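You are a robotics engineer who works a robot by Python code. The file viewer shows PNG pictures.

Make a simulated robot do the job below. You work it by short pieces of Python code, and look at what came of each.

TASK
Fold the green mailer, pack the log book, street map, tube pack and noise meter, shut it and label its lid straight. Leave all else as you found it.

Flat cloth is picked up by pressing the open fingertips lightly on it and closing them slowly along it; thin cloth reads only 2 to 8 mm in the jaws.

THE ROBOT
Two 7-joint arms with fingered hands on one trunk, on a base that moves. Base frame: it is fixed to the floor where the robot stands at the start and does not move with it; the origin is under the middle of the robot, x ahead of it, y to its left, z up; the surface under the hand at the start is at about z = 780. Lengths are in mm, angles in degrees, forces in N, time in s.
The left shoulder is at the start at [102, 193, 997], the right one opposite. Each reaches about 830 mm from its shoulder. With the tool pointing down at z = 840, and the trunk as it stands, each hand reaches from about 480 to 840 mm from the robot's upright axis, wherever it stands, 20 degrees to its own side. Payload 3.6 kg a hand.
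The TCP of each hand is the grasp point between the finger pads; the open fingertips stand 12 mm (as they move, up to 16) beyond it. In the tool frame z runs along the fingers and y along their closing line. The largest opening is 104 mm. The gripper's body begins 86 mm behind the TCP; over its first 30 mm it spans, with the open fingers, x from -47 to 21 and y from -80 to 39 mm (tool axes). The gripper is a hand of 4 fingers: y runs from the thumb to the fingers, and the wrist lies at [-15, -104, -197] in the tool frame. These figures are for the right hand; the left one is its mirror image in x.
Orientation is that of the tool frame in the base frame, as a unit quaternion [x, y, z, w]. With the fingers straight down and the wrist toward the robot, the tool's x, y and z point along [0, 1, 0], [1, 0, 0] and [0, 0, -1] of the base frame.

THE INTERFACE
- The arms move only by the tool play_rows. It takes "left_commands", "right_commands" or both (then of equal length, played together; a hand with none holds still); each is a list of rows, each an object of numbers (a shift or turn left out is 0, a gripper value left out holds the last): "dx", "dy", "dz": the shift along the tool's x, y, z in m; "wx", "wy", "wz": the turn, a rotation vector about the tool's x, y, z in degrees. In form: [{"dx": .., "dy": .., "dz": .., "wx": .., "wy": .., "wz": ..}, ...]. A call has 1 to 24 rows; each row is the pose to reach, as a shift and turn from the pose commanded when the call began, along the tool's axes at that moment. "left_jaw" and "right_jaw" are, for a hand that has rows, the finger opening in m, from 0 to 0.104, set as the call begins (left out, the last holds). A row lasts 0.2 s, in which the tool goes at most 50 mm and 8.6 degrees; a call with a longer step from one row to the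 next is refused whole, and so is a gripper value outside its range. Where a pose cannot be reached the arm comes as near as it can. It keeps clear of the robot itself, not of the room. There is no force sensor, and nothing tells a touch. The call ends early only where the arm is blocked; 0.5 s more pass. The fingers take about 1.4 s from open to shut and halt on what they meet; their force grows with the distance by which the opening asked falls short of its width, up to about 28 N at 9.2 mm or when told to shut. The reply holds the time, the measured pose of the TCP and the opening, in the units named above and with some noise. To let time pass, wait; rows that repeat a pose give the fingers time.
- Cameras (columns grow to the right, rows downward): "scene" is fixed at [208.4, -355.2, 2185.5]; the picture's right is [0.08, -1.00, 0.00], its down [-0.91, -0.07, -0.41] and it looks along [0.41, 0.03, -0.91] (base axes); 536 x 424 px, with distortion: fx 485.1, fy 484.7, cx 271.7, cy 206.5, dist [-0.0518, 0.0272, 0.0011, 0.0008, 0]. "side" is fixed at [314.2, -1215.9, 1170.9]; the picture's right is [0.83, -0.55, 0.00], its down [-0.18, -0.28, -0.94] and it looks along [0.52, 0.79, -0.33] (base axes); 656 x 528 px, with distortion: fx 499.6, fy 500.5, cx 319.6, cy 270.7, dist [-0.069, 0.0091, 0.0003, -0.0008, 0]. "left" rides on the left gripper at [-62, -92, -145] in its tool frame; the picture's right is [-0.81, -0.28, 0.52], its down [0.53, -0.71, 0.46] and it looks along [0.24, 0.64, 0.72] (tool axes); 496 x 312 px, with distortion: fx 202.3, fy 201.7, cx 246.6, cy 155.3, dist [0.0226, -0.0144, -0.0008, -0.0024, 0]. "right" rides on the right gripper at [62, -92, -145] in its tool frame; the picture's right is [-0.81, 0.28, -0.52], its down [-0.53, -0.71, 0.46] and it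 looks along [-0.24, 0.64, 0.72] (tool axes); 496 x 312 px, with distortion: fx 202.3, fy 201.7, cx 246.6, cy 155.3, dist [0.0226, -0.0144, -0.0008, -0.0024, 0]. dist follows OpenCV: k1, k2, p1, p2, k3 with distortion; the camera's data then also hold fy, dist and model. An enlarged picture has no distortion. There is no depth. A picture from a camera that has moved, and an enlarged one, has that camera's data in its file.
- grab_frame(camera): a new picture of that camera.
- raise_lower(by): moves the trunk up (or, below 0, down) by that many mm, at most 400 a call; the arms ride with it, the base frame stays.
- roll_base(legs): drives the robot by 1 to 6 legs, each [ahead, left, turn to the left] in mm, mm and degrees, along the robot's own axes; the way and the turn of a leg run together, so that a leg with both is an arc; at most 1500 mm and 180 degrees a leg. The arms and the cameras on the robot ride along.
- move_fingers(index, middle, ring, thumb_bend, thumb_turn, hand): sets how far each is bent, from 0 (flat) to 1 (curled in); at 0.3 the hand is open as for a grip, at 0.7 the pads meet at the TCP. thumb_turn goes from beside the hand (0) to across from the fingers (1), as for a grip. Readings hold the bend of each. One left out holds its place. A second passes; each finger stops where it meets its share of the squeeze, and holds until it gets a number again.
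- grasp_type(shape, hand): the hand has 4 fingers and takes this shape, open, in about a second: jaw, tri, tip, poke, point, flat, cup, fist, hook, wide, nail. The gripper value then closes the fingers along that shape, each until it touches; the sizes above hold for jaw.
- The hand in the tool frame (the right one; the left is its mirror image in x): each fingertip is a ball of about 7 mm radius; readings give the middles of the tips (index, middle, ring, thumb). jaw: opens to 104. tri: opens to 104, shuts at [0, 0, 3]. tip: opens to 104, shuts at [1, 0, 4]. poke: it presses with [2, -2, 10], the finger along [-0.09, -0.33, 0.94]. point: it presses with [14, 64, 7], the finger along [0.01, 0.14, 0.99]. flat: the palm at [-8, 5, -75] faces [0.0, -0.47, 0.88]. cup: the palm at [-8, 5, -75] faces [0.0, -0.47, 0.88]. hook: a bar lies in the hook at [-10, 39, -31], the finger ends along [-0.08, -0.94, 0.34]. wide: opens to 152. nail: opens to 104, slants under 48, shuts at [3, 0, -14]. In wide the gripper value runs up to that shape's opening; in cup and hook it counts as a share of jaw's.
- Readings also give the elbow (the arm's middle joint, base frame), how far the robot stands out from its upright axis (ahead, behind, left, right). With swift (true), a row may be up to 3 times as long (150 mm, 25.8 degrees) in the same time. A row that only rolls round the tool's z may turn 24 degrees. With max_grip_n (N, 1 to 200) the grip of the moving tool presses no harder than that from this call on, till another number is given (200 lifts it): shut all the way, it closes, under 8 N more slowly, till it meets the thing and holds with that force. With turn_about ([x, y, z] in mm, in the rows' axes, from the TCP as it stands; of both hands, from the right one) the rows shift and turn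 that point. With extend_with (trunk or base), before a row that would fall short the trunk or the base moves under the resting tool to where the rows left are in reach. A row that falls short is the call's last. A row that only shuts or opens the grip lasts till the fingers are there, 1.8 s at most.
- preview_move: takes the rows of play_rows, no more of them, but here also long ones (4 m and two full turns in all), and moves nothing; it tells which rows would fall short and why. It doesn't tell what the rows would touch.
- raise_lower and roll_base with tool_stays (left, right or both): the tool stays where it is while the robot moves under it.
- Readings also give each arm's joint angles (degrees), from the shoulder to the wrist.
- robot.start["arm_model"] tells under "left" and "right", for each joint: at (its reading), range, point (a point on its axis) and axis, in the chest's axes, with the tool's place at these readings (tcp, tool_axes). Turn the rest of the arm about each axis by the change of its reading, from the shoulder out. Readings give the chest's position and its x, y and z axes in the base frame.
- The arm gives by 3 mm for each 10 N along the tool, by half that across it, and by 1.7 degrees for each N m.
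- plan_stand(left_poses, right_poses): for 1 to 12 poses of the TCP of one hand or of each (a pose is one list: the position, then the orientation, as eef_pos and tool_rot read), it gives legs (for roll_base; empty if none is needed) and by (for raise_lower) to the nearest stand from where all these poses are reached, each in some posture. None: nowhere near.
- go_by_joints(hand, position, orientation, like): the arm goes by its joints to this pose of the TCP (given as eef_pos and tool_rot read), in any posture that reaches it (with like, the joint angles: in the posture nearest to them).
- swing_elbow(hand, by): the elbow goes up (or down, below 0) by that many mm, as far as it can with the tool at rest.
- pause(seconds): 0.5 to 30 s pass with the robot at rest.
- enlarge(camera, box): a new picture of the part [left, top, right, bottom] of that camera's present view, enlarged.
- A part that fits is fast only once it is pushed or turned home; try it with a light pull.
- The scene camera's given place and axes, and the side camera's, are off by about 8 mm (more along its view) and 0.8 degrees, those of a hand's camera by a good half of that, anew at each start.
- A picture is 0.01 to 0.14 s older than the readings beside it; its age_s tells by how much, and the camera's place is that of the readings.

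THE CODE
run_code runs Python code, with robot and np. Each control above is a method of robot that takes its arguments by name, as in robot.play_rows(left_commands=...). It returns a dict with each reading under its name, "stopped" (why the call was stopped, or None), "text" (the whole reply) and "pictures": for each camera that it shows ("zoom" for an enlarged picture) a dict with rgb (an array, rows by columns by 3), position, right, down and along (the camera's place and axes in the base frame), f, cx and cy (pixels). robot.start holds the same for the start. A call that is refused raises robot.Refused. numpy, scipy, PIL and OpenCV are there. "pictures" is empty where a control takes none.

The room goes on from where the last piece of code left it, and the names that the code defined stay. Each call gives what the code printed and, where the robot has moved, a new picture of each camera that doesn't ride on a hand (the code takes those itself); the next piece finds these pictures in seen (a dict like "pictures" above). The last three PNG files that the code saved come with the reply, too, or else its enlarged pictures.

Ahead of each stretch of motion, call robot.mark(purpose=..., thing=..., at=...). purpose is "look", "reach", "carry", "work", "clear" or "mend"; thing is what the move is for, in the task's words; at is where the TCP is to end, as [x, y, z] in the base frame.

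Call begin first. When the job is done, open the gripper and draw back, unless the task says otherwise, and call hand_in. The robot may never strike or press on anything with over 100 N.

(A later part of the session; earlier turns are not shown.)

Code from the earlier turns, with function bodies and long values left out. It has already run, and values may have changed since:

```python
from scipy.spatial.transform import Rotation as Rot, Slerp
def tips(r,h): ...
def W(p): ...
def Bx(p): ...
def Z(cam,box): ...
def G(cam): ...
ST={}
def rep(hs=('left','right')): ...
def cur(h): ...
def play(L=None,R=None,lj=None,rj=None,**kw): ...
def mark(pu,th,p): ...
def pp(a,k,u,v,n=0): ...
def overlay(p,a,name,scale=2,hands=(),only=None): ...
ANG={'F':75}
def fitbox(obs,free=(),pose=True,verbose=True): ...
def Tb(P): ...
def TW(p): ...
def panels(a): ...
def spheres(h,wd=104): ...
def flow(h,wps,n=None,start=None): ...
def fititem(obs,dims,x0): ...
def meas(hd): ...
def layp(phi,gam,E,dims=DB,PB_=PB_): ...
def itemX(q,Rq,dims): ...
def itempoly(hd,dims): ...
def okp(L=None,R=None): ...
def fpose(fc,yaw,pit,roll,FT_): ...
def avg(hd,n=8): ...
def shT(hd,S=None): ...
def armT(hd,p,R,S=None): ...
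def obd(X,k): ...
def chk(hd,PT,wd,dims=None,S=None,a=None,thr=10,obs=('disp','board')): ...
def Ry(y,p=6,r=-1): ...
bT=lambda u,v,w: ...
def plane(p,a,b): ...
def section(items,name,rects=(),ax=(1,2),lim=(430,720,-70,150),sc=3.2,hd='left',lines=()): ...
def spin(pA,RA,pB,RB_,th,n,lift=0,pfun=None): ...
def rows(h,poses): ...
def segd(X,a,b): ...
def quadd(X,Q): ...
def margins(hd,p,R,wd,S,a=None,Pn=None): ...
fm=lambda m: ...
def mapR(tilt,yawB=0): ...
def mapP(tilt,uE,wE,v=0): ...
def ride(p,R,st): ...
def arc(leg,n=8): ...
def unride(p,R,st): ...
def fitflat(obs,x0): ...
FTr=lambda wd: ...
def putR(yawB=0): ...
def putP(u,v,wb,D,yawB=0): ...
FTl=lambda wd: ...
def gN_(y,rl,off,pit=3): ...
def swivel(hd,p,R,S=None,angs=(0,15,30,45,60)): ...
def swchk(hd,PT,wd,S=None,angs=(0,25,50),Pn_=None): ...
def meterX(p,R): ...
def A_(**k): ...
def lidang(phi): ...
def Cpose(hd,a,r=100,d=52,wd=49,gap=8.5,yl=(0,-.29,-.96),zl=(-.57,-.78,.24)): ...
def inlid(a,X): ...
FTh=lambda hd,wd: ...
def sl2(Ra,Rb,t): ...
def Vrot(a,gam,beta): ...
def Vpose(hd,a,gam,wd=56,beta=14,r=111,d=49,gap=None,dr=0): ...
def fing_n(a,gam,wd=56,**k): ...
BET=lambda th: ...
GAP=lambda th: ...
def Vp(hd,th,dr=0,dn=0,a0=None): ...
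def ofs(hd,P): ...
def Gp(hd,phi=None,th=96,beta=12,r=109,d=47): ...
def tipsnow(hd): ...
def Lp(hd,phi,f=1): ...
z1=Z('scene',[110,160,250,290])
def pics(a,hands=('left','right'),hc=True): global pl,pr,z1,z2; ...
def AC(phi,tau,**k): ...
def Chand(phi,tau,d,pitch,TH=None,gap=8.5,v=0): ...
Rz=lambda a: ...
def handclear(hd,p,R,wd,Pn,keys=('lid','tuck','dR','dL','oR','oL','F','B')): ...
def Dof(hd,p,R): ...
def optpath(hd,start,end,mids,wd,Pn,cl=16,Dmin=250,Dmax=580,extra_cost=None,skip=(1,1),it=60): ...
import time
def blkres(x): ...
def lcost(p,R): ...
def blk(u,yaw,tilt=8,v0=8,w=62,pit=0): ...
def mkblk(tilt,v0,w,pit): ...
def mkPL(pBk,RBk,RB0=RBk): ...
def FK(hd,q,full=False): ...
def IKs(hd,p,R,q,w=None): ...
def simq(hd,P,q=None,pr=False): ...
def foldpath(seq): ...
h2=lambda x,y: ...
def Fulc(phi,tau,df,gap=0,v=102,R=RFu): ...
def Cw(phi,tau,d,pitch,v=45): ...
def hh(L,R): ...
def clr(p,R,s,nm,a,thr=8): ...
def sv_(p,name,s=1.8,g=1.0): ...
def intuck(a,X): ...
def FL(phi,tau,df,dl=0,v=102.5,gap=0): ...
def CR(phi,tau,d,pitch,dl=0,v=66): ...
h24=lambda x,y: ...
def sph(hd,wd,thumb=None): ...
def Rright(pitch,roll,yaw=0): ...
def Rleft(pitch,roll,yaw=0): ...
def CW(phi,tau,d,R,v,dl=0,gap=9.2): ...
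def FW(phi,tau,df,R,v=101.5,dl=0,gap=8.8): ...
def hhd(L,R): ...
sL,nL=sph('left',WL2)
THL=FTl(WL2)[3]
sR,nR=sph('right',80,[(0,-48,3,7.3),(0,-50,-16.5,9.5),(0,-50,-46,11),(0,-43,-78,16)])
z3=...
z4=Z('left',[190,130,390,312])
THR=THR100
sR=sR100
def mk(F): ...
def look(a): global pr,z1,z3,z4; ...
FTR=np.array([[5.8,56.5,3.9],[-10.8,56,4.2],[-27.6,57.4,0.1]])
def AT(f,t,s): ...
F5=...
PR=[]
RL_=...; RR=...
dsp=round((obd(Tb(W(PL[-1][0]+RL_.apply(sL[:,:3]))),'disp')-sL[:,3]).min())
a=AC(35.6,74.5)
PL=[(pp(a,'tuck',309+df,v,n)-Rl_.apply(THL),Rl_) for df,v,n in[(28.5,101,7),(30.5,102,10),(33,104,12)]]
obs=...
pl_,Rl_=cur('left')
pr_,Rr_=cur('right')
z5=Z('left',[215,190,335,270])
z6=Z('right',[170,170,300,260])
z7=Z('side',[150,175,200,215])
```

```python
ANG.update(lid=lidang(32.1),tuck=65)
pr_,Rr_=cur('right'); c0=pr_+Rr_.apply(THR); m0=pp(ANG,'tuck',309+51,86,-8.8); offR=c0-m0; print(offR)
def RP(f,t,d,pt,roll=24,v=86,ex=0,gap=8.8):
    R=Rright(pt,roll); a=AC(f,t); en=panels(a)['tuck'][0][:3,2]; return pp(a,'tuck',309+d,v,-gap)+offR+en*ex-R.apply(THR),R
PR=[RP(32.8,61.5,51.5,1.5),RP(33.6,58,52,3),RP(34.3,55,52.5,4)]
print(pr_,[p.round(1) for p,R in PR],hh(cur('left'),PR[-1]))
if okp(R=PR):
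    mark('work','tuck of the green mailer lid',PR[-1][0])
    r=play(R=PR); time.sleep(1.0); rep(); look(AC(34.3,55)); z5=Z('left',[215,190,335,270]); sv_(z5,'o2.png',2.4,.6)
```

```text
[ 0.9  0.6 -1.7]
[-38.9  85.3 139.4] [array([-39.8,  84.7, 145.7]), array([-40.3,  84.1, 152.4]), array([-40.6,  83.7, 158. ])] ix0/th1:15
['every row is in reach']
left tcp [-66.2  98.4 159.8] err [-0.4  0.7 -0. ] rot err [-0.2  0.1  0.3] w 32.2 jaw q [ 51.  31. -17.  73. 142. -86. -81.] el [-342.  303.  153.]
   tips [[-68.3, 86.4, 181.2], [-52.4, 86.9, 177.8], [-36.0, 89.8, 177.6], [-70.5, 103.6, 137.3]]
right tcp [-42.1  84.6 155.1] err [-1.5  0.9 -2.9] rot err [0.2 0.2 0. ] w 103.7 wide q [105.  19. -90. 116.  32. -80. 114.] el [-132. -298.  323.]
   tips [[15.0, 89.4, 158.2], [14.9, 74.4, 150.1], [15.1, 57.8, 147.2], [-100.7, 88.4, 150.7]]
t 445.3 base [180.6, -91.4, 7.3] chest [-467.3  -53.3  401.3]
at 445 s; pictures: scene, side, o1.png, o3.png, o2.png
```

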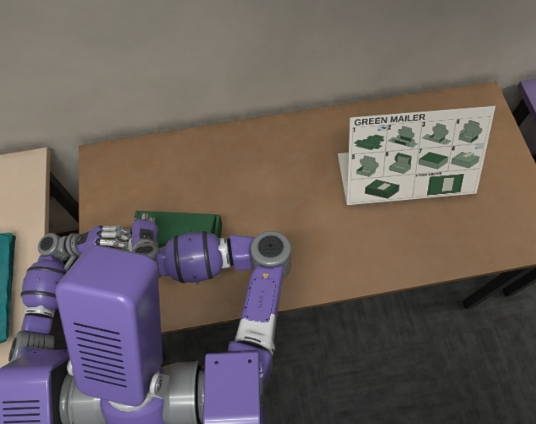

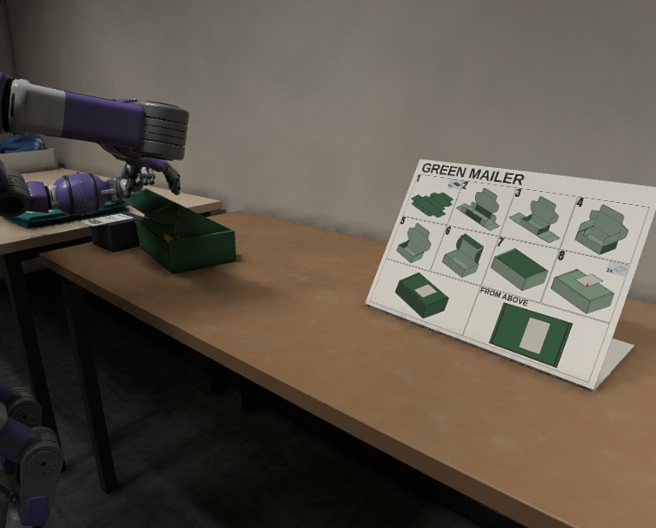

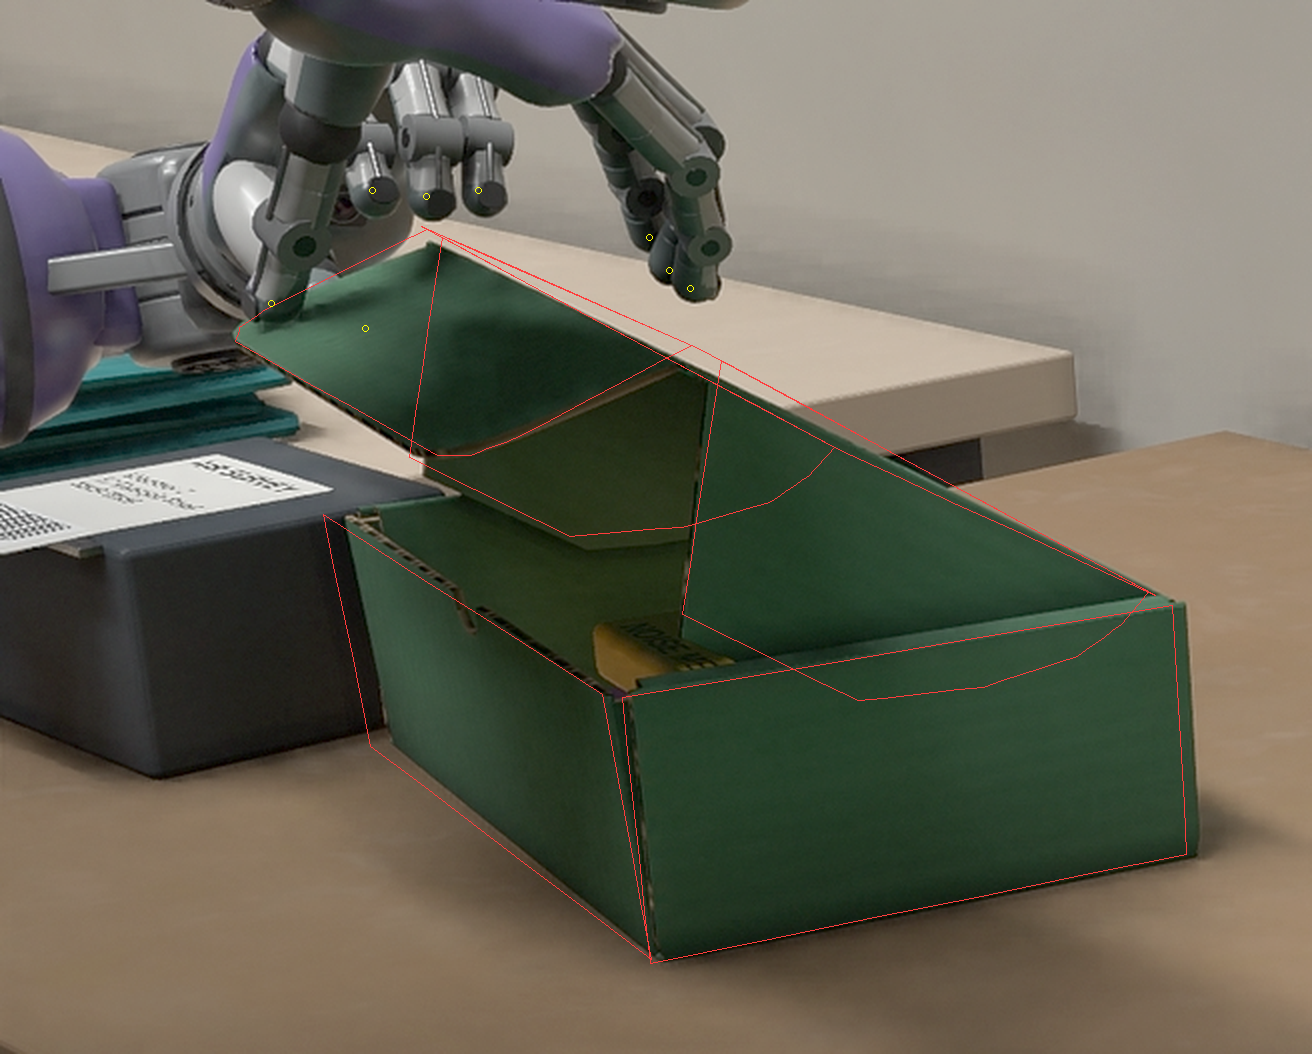

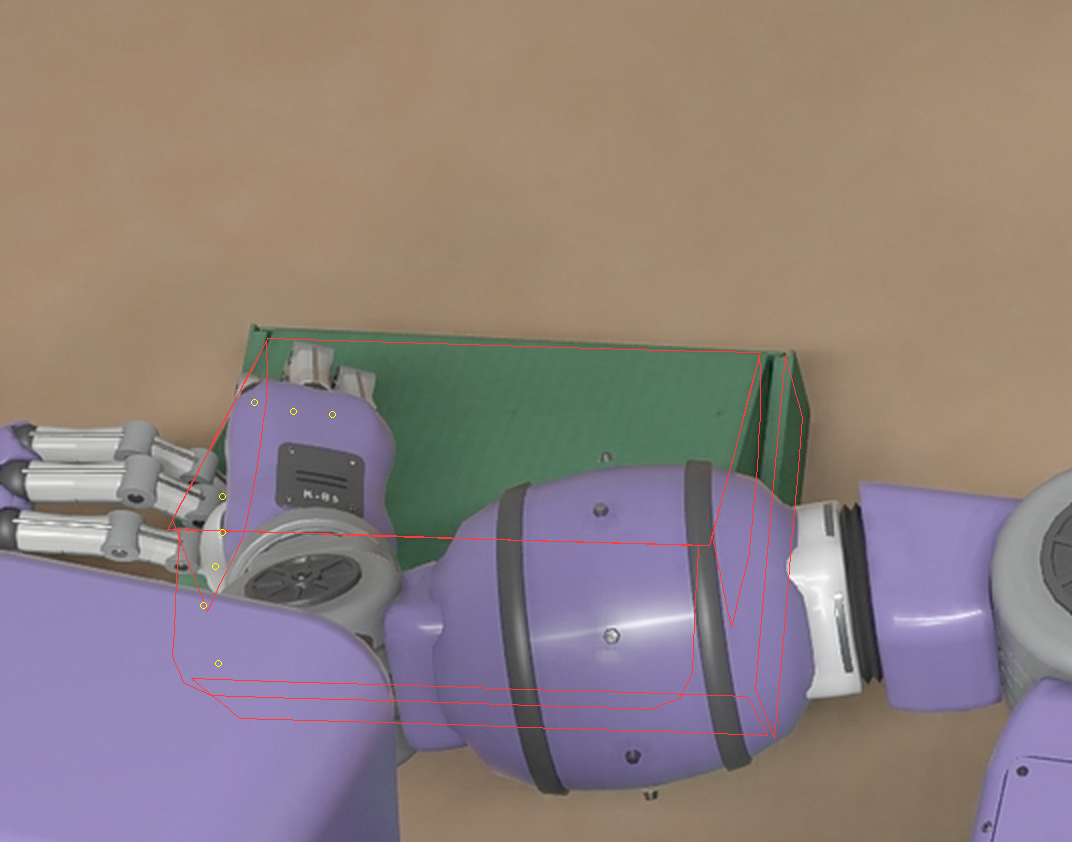

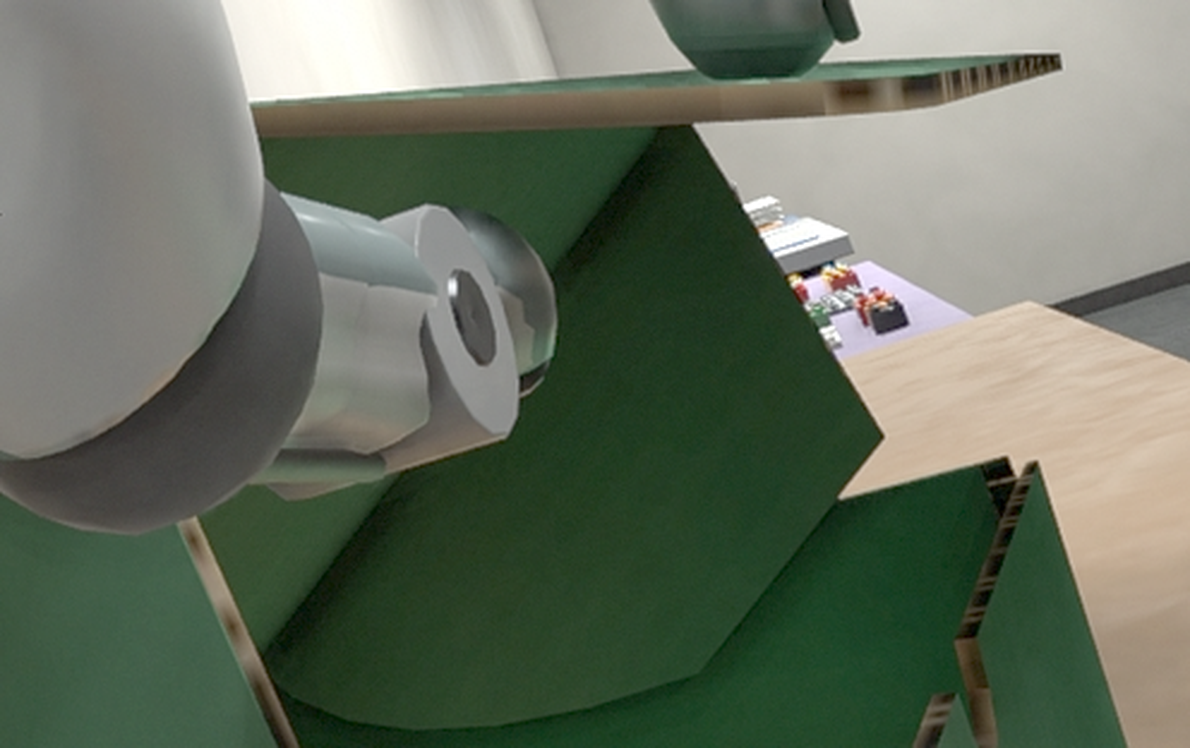

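```python
ANG.update(lid=lidang(31.5),tuck=48)
obs=[(z3,h2(663,960),'oR',-80.5,-126.5,-1.5),(z3,h2(1198,854),'oR',80.5,-126.5,-1.5),(z3,h2(1185,602),'oR',80.5,-201.5,-1.5),(z3,h2(632,697),'oR',-80.5,-201.5,-1.5),
(z3,h2(345,517),'F',-155,123.3,-1.5),(z3,h2(392,745),'F',-79,123.3,-1.5),(z3,h2(684,366),'lid',309,-115,-1),(z3,h2(430,241),'lid',309,115,-1.5),(z3,h2(236,341),'tuck',378,93,-1.5),(z3,h2(430,457),'tuck',378,-90,0),(z3,h2(682,637),'dR',282.5,-180,0),
(z1,h2(795,351),'oR',80.5,-201.5,-1.5),(z1,h2(251,325),'oL',80.5,201.5,-1.5),(z5,h24(884,436),'dR',282.5,-180,0),(z5,h24(1036,461),'F',-155,-123.3,-1.5),(z5,h24(1060,62),'tuck',378,-93,0)]
fitbox(obs,free=('lid','tuck')); print('phi',180-ANG['B']-ANG['lid'],'tau',ANG['tuck'])
pl_,Rl_=cur('left'); pr_,Rr_=cur('right'); print('cmd',intuck(ANG,np.array([pl_+Rl_.apply(THL),pr_+Rr_.apply(THR)])).round(1))
print('now',intuck(ANG,np.array([np.mean([Bx(tipsnow(hd))[3] for _ in range(3)],axis=0) for hd in('left','right')])).round(1))
PnA=panels(ANG); SH={hd:Bx(TW(shT(hd,ST)[0])) for hd in('left','right')}
WL=70; sL,nL=spheres('left',WL); XR=pr_+Rr_.apply(sR[:,:3])
(pBk,RBk),x=mkblk(10,68,60,3); print(pBk,x,Dof('left',pBk,RBk),clr(pBk,RBk,sL,nL,ANG,15),hh((pBk,RBk),(pr_,Rr_)))
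exL=[(pl_+[-1,14,0],Rl_),(pl_+[-1,36,2],Rl_)]
mids=[(np.array([0,175,165.]),sl2(Rl_,RBk,.35)),(np.array([85,120,125.]),sl2(Rl_,RBk,.8))]
endL=(pBk+[14,0,8],RBk)
mL=optpath('left',exL[-1],endL,mids,WL,PnA,cl=20,extra_cost=lcost,it=20,skip=(1,3))
PL=exL+flow('left',mL+[endL],start=exL[-1])+[(pBk+[5,0,2],RBk),(pBk,RBk)]
for p,R in PL:
    X=p+R.apply(sL[:,:3]); print(p.round(),round(Dof('left',p,R)),round(handclear('left',p,R,WL,PnA)),round((obd(Tb(W(X)),'disp')-sL[:,3]).min()),hh((p,R),(pr_,Rr_)))
okp(L=PL)
```

```text
box in table frame [155.8 224.4   0. ] yaw -13.34 {'F': 85.9, 'tilt': 0.0, 'B': 88.4, 'lid': 60.1, 'oL': 90.0, 'eBL': 90.0, 'rx': 0.0, 'ry': 0.0, 'dz': 0.0, 'eBR': 90.0, 'oR': 90.0, 'eFR': 92.0, 'eFL': 90.0, 'iR': 180.0, 'sR': 90.0, 'iL': 180.0, 'sL': 90.0, 'dR': 89.0, 'dL': 89.0, 'tuck': 46.8} res mm [-0.6  1.   0.9  0.7  0.5  1.6  0.3  0.1 -1.1 -1.5 -1.  -0.6  3.9  1.   2.1  0.4 -0.3 -1.4 -2.2 -0.5 -0.2 -1.  -0.  -0.2 -1.2  0.1  0.6  0.5  1.5 -0.1  0.5
  2.5]
phi 31.4986786607937 tau 46.80674344826234
cmd [[ 30.8 102.9  13.2]
 [ 53.3  86.   -8.7]]
now [[ 30.3 103.3  13.4]
 [ 55.7  86.1  -9.1]]
[97.7 68.  60. ] [97.7  3.8] 564.7557827650913 B/th:0.0 B/ix:0.0 lid/th:0.0 lid/ix:0.0 eBL/th:7.4 dL/th:2.9 oL/th:9.9 sL/th:8.0 iL/th:8.0 palm/ix0:37
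cost 11.830069372263907
[-74. 112. 160.] 522 20 24 ix0/th1:20
[-74. 134. 162.] 530 30 35 ix0/th1:36
[-49. 163. 157.] 549 31 33 rg0/ix0:47
[-25. 182. 151.] 564 42 29 md0/ix0:54
[ -2. 192. 144.] 574 49 36 ix0/ix0:55
[ 20. 191. 136.] 579 47 51 ix0/ix0:51
[ 42. 177. 127.] 580 36 68 ix0/ix0:44
[ 63. 154. 118.] 579 28 83 ix1/ix0:45
[ 80. 132. 107.] 576 24 94 ix2/ix0:49
[ 93. 112.  95.] 575 16 105 ix2/ix0:52
[104.  91.  82.] 576 11 110 palm/ix0:52
[112.  68.  68.] 576 15 106 palm/ix0:53
[103.  68.  62.] 569 5 98 palm/ix0:43
[98. 68. 60.] 565 0 94 palm/ix0:37
['every row is in reach']
at 445 s; pictures: scene, side
```

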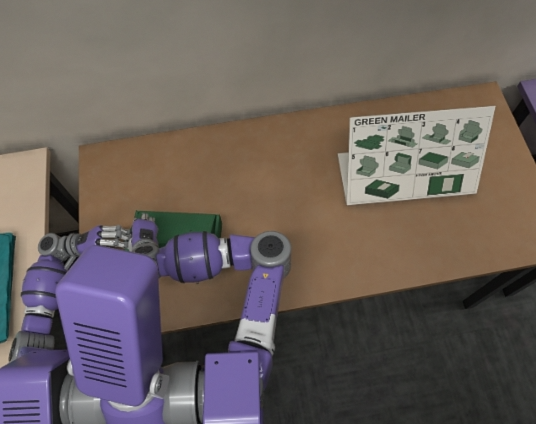

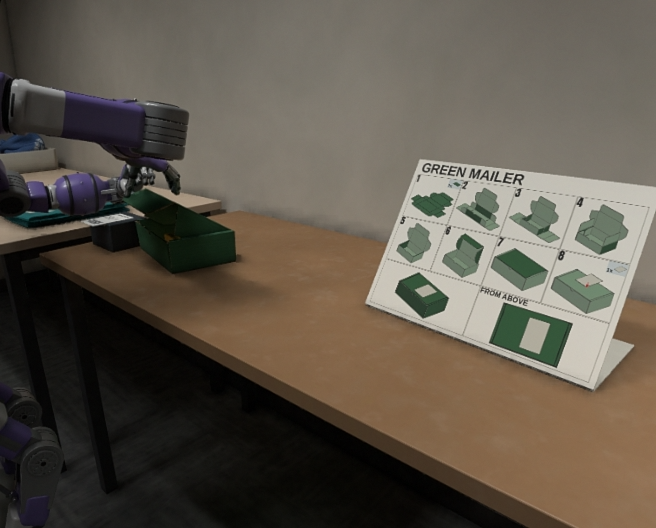

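```python
mL2=[(mL[0][0]+[0,-6,14],mL[0][1]),(mL[1][0]+[3,-3,8],mL[1][1])]
PL=exL+flow('left',mL2+[endL],start=exL[-1])+[(pBk+[5,0,2],RBk),(pBk+[-.5,0,-1],RBk)]
Q=simq('left',PL); mn=1e9
for (p,R),q in zip(PL,Q):
    pts=FK('left',q,True)[2]; el,wr=pts[3],pts[5]; ball=wr-(wr-el)/np.linalg.norm(wr-el)*105; X=Tb(W(np.array([ball,el])))
    d=[round((obd(X,k)-[72,62]).min()) for k in('disp','teal','tab2')]; mn=min(mn,min(d)); print(p.round(),d,round(handclear('left',p,R,WL,PnA)),end=' | ')
if mn>15 and okp(L=PL):
    mark('reach','back wall of the green mailer, to steady it',pBk)
    r=play(L=PL,lj=WL); time.sleep(.6); rep(); look(ANG); pl=G('left'); sv_(pl,'o2.png',2.4,.7)
```

```text
[-74. 112. 160.] [19, 57, 60] 20 | [-74. 134. 162.] [34, 45, 58] 30 | [-49. 160. 161.] [62, 49, 78] 34 | [-25. 177. 159.] [82, 63, 99] 44 | [ -2. 186. 156.] [97, 82, 120] 52 | [ 20. 185. 151.] [106, 103, 139] 53 | [ 44. 171. 142.] [108, 127, 157] 46 | [ 66. 150. 129.] [107, 151, 173] 39 | [ 83. 129. 115.] [109, 171, 190] 32 | [ 95. 110. 101.] [114, 185, 204] 17 | [105.  90.  85.] [116, 201, 215] 13 | [112.  68.  68.] [115, 215, 225] 15 | [103.  68.  62.] [107, 202, 212] 5 | [97. 68. 59.] [104, 194, 205] -1 | ['every row is in reach']
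left tcp [97.3 68.1 58.1] err [ 0.1  0.1 -0.9] rot err [-0.  -0.2  0.1] w 71.2 jaw q [ 87.  20. -49.  53.  87. -72. -79.] el [-212.  244.  253.]
   tips [[94.5, 24.7, 55.9], [111.6, 26.7, 59.0], [128.0, 28.8, 65.1], [96.0, 110.5, 51.7]]
right tcp [-48.8  84.5 155.3] err [-1.7  0.4 -2.7] rot err [0.2 0.2 0.2] w 93.8 wide q [105.  19. -90. 116.  32. -80. 113.] el [-131. -299.  323.]
   tips [[8.3, 90.5, 158.4], [8.5, 75.5, 150.3], [9.0, 59.0, 147.4], [-102.4, 86.5, 149.8]]
t 449.2 base [180.5, -91.5, 7.3] chest [-470.6  -61.2  399.8]
at 453 s; pictures: scene, side, o1.png, o3.png, o2.png
```

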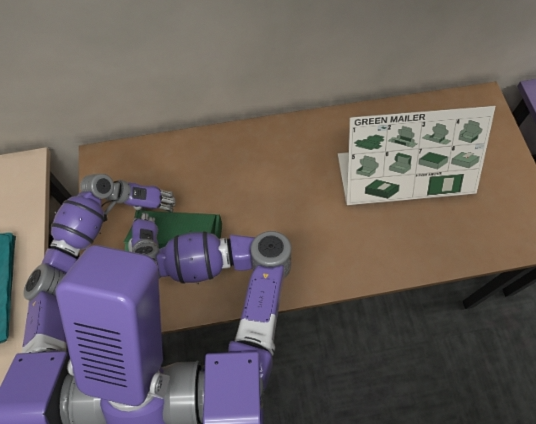

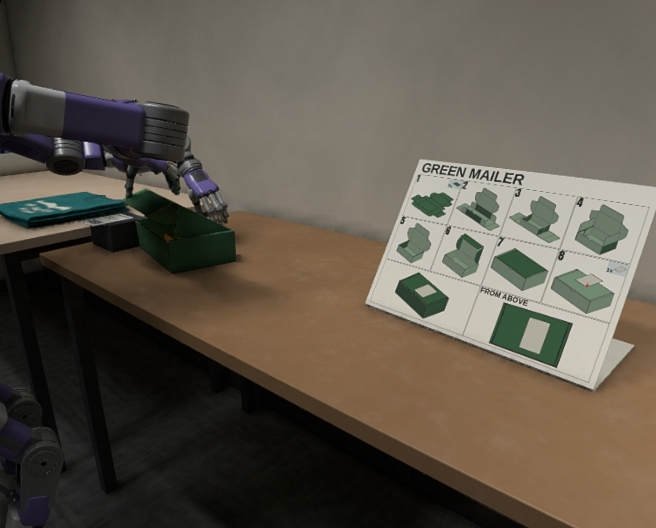

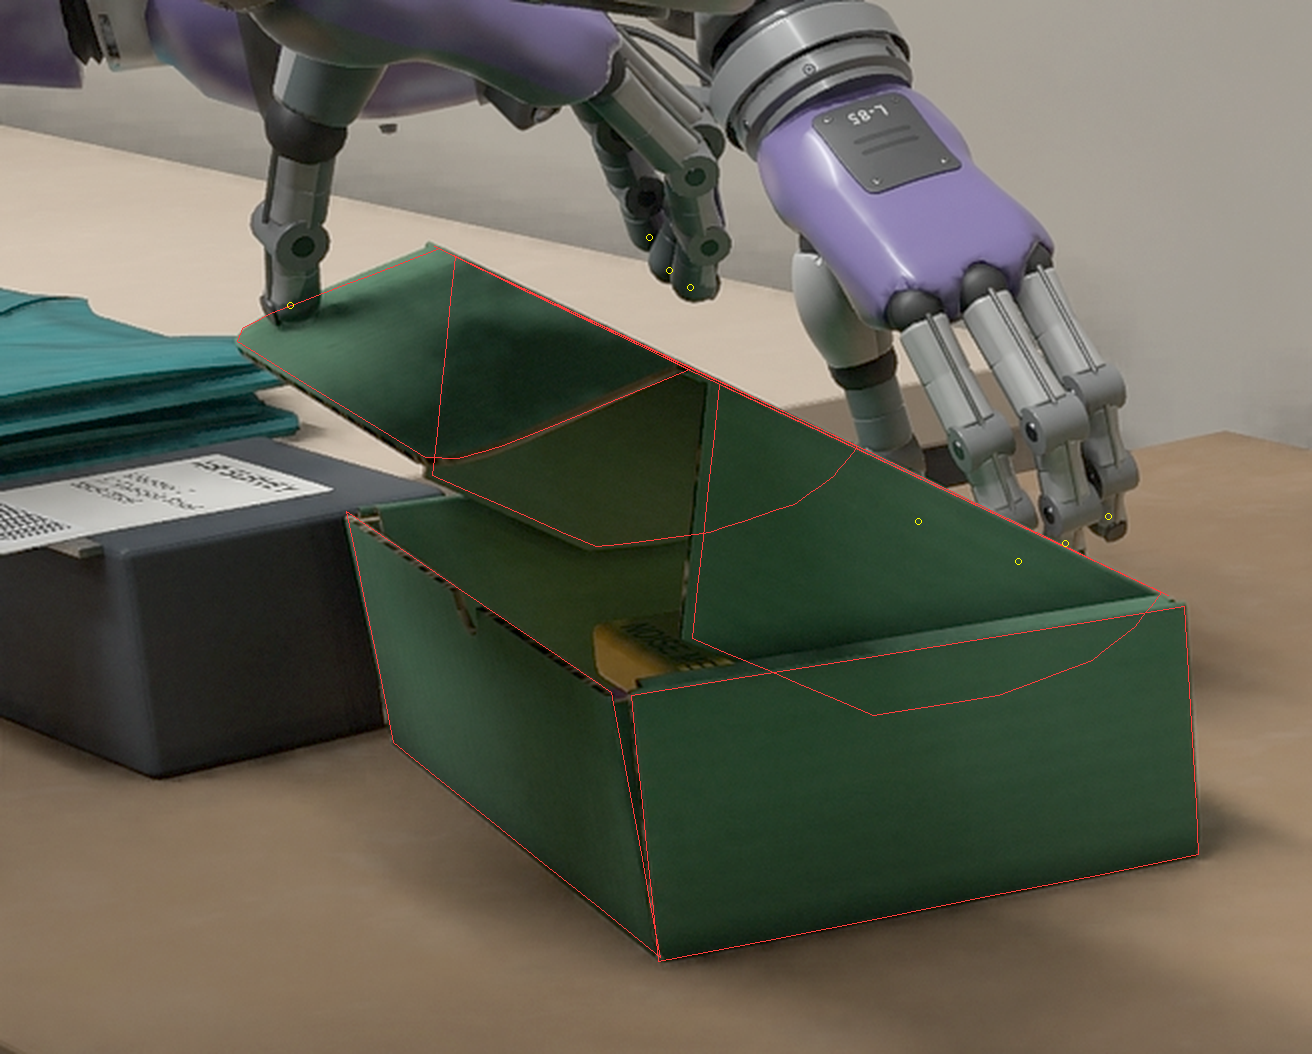

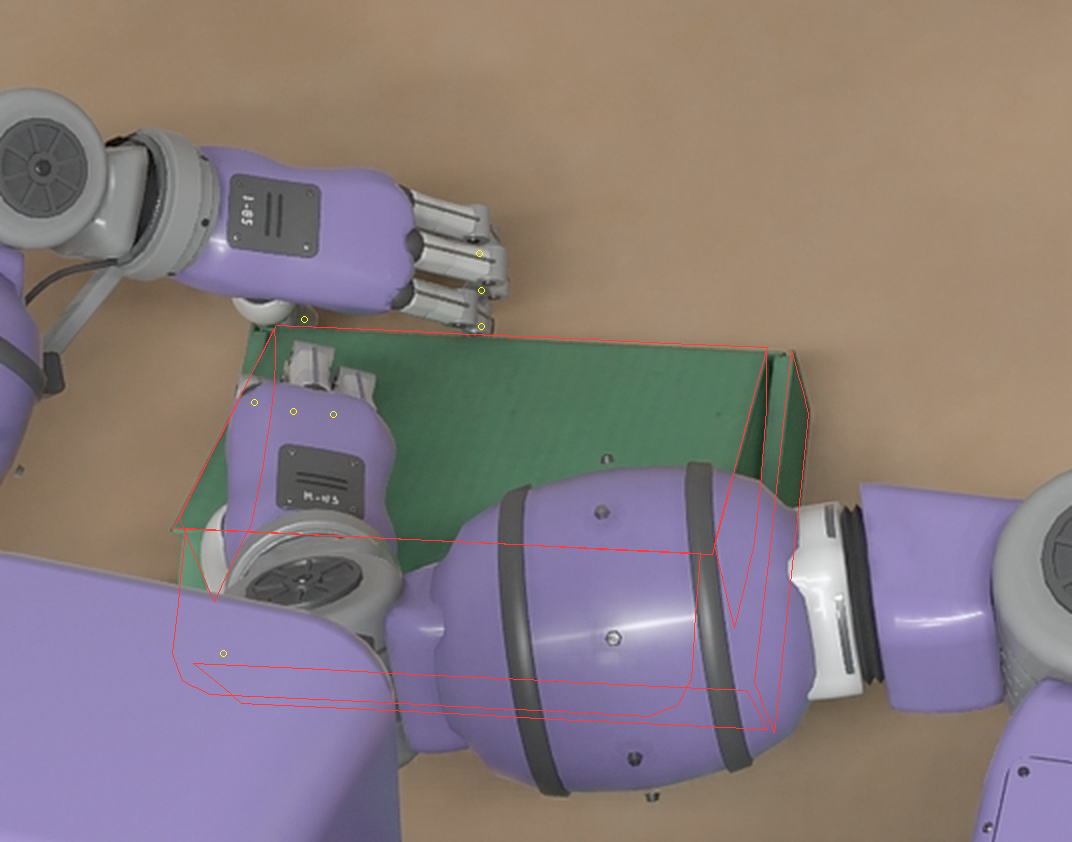

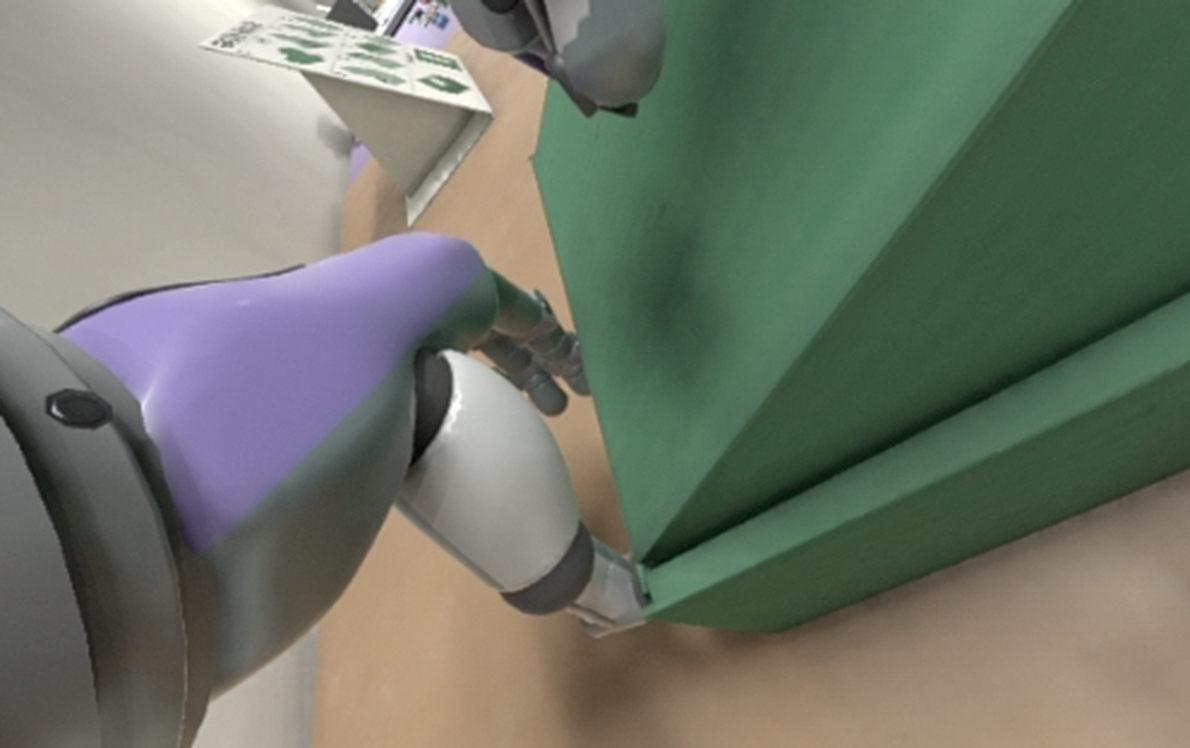

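```python
pr_,Rr_=cur('right'); c0=pr_+Rr_.apply(THR); print(intuck(ANG,c0[None]).round(1))
offR=np.array([1.0,0,1.0])
SQ=[(32.3,54,53,4.5,1),(33.3,62,52,5,2.5),(34.3,71,51,5,4.5),(35.2,80,50,5,5.5),(35.8,89,49,5,6),(36,97,48,5,6),(36,105,47,5,6)]
PR=[RP(f,t,d,pt,ex=e) for f,t,d,pt,e in SQ]
print(pr_.round(1),[p.round(1).tolist() for p,R in PR]); Lc=cur('left')
for (f,t,*_),x in zip(SQ,PR): print(f,t,hh(Lc,x),clr(*x,sR,nR,AC(f,t),8))
xe=RP(19.5,104,47,15,ex=6); print(hh(Lc,xe),clr(*xe,sR,nR,AC(19.5,104),8))
if okp(R=PR+[xe]):
    mark('work','tuck of the green mailer lid',PR[-1][0])
    r=play(R=PR); rep(); look(AC(36,105)); z5=Z('right',[130,120,400,312]); sv_(z5,'o2.png',2.4,.7)
```

```text
[[53.3 86.  -8.7]]
[-47.1  84.1 158. ] [[-43.4, 82.9, 154.7], [-38.6, 82.7, 150.3], [-31.9, 82.7, 144.9], [-24.8, 82.7, 141.1], [-17.7, 82.7, 137.7], [-11.5, 82.7, 135.1], [-5.2, 82.7, 132.8]]
32.3 54 palm/ix0:34 tuck/th:-0.6
33.3 62 palm/ix0:30 tuck/th:-2.2
34.3 71 palm/ix0:25 tuck/th:-4.4
35.2 80 palm/md1:19 tuck/th:-5.6
35.8 89 palm/md1:12 tuck/th:-6.3
36 97 palm/md1:6 tuck/th:-6.4
36 105 palm/md1:0 lid/th:6.1 tuck/th:-6.6
palm/md1:23 F/th:5.9 lid/th:2.3 lid/md:3.6 lid/rg:-0.6 tuck/th:-6.9
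['every row is in reach']
left tcp [97.2 68.1 58.1] err [ 0.   0.1 -0.9] rot err [-0.1 -0.2 -0.1] w 69.9 jaw q [ 87.  19. -49.  52.  87. -72. -80.] el [-211.  241.  252.]
   tips [[94.3, 24.7, 56.0], [111.3, 26.6, 59.0], [127.8, 28.7, 65.2], [96.5, 109.4, 52.5]]
right tcp [ -9.5  84.2 132.3] err [-4.2  1.5 -0.5] rot err [0.4 0.6 0.1] w 106.3 wide q [103.  19. -92. 107.  30. -74. 112.] el [-132. -298.  315.]
   tips [[47.7, 88.6, 135.9], [47.6, 73.6, 127.8], [47.7, 57.1, 124.8], [-68.0, 88.0, 127.8]]
t 456.8 base [180.6, -91.4, 7.3] chest [-470.9  -61.8  401.6]
at 460 s; pictures: scene, side, o1.png, o3.png, o2.png
```

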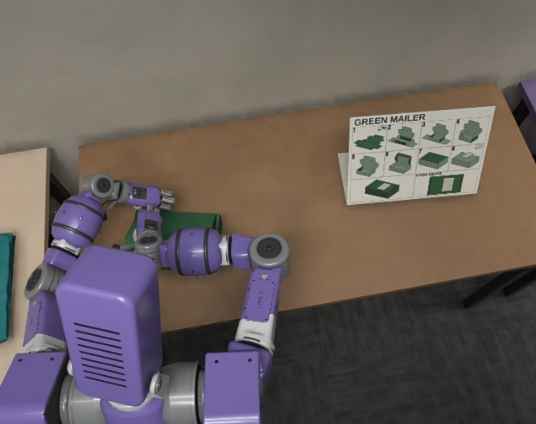

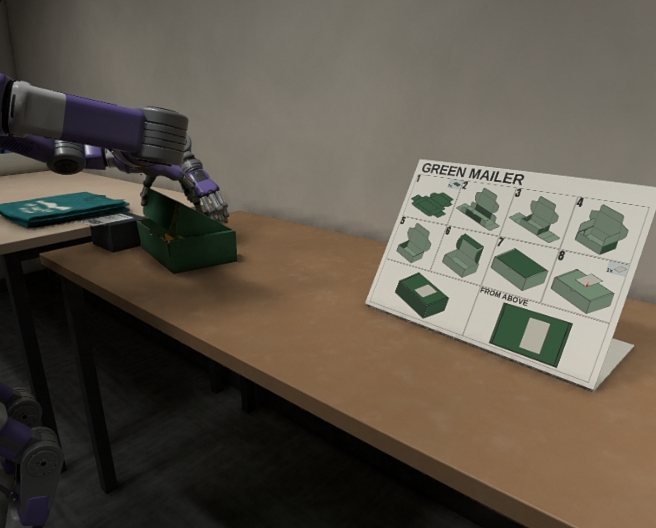

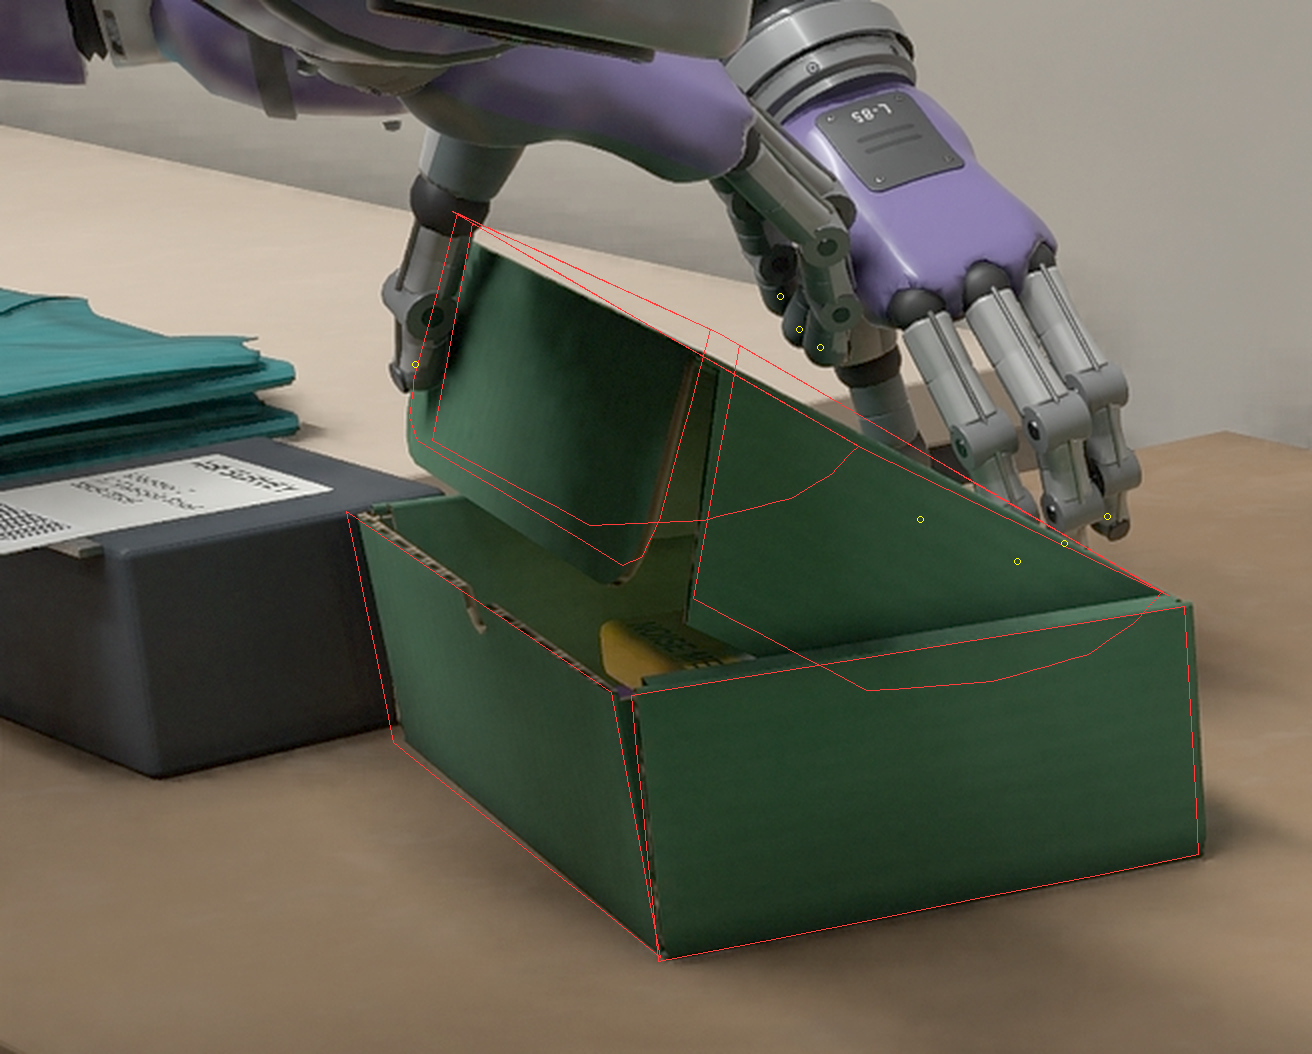

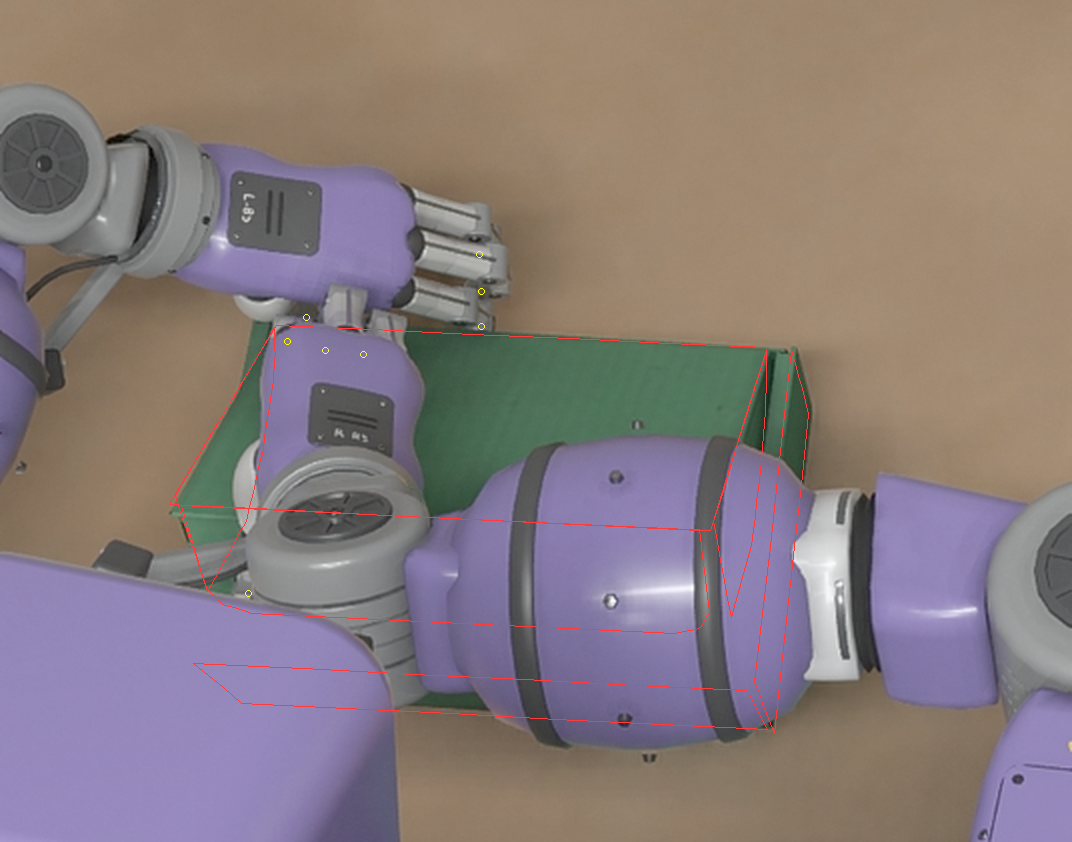

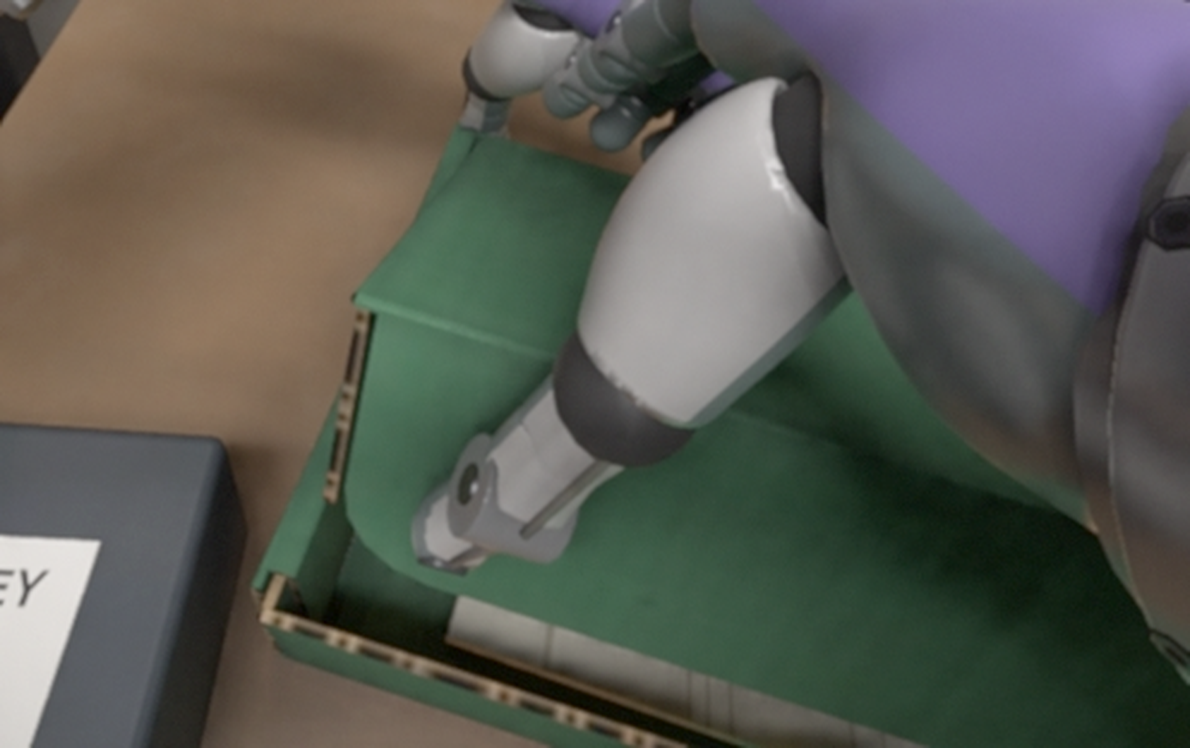

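```python
ANG.update(lid=lidang(33.5),tuck=101)
obs=[(z3,h2(668,958),'oR',-80.5,-126.5,-1.5),(z3,h2(1205,852),'oR',80.5,-126.5,-1.5),(z3,h2(1193,600),'oR',80.5,-201.5,-1.5),(z3,h2(639,695),'oR',-80.5,-201.5,-1.5),
(z3,h2(357,514),'F',-155,123.3,-1.5),(z3,h2(403,742),'F',-79,123.3,-1.5),(z3,h2(703,353),'lid',309,-115,-1),(z3,h2(613,584),'tuck',378,-90,0),(z3,h2(690,621),'dR',282.5,-180,0),(z3,h2(413,455),'tuck',377.5,92,-1.5),
(z1,h2(797,348),'oR',80.5,-201.5,-1.5),(z1,h2(170,513),'lid',309,115,-1.5),(z5,h24(353,297),'lid',309,115,-1.5),(z5,h24(263,618),'F',-155,123.3,-1.5),(z5,h24(330,498),'dL',282.5,180,0)]
fitbox(obs,free=('lid','tuck')); phi=180-ANG['B']-ANG['lid']; print('phi',phi,'tau',ANG['tuck'])
pr_,Rr_=cur('right'); c0=pr_+Rr_.apply(THR); print('cmd',intuck(ANG,c0[None]).round(1),'now',intuck(ANG,Bx(tipsnow('right'))[3:]).round(1))
for f in(phi,26,22,19.5): print(f,pp(AC(f,ANG['tuck']),'tuck',378,0,-1.5).round(1))
print(pp(ANG,'F',-155,0,1.5))
k=('lid','tuck','F','oR','dR','dL'); overlay(z3,ANG,'o1.png',scale=2,only=k); overlay(z5,ANG,'o2.png',scale=2.4,only=k)
```

```text
box in table frame [158.  223.1   0. ] yaw -13.71 {'F': 85.9, 'tilt': 0.0, 'B': 88.4, 'lid': 58.6, 'oL': 90.0, 'eBL': 90.0, 'rx': 0.0, 'ry': 0.0, 'dz': 0.0, 'eBR': 90.0, 'oR': 90.0, 'eFR': 92.0, 'eFL': 90.0, 'iR': 180.0, 'sR': 90.0, 'iL': 180.0, 'sL': 90.0, 'dR': 89.0, 'dL': 89.0, 'tuck': 102.0} res mm [-0.3  1.3  1.   1.3  0.3  2.2  0.1  0.4 -1.4 -0.9 -1.1 -0.1  2.3  0.9 -0.4  1.5 -0.6 -0.4 -0.4  2.   0.5 -0.3  2.1 -0.9  0.6 -2.5 -2.8  0.1 -1.  -0.3]
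phi 32.928690774679275 tau 101.9798539435798
cmd [[38.7 86.4 -3.2]] now [[39.7 85.3 -5.4]]
32.928690774679275 [-74.7   0.   97.3]
26 [-76.    0.   78.3]
22 [-75.7   0.   67.4]
19.5 [-75.1   0.   60.5]
[-83.    0.   77.6]
at 462 s; pictures: scene, side, o1.png, o2.png
```

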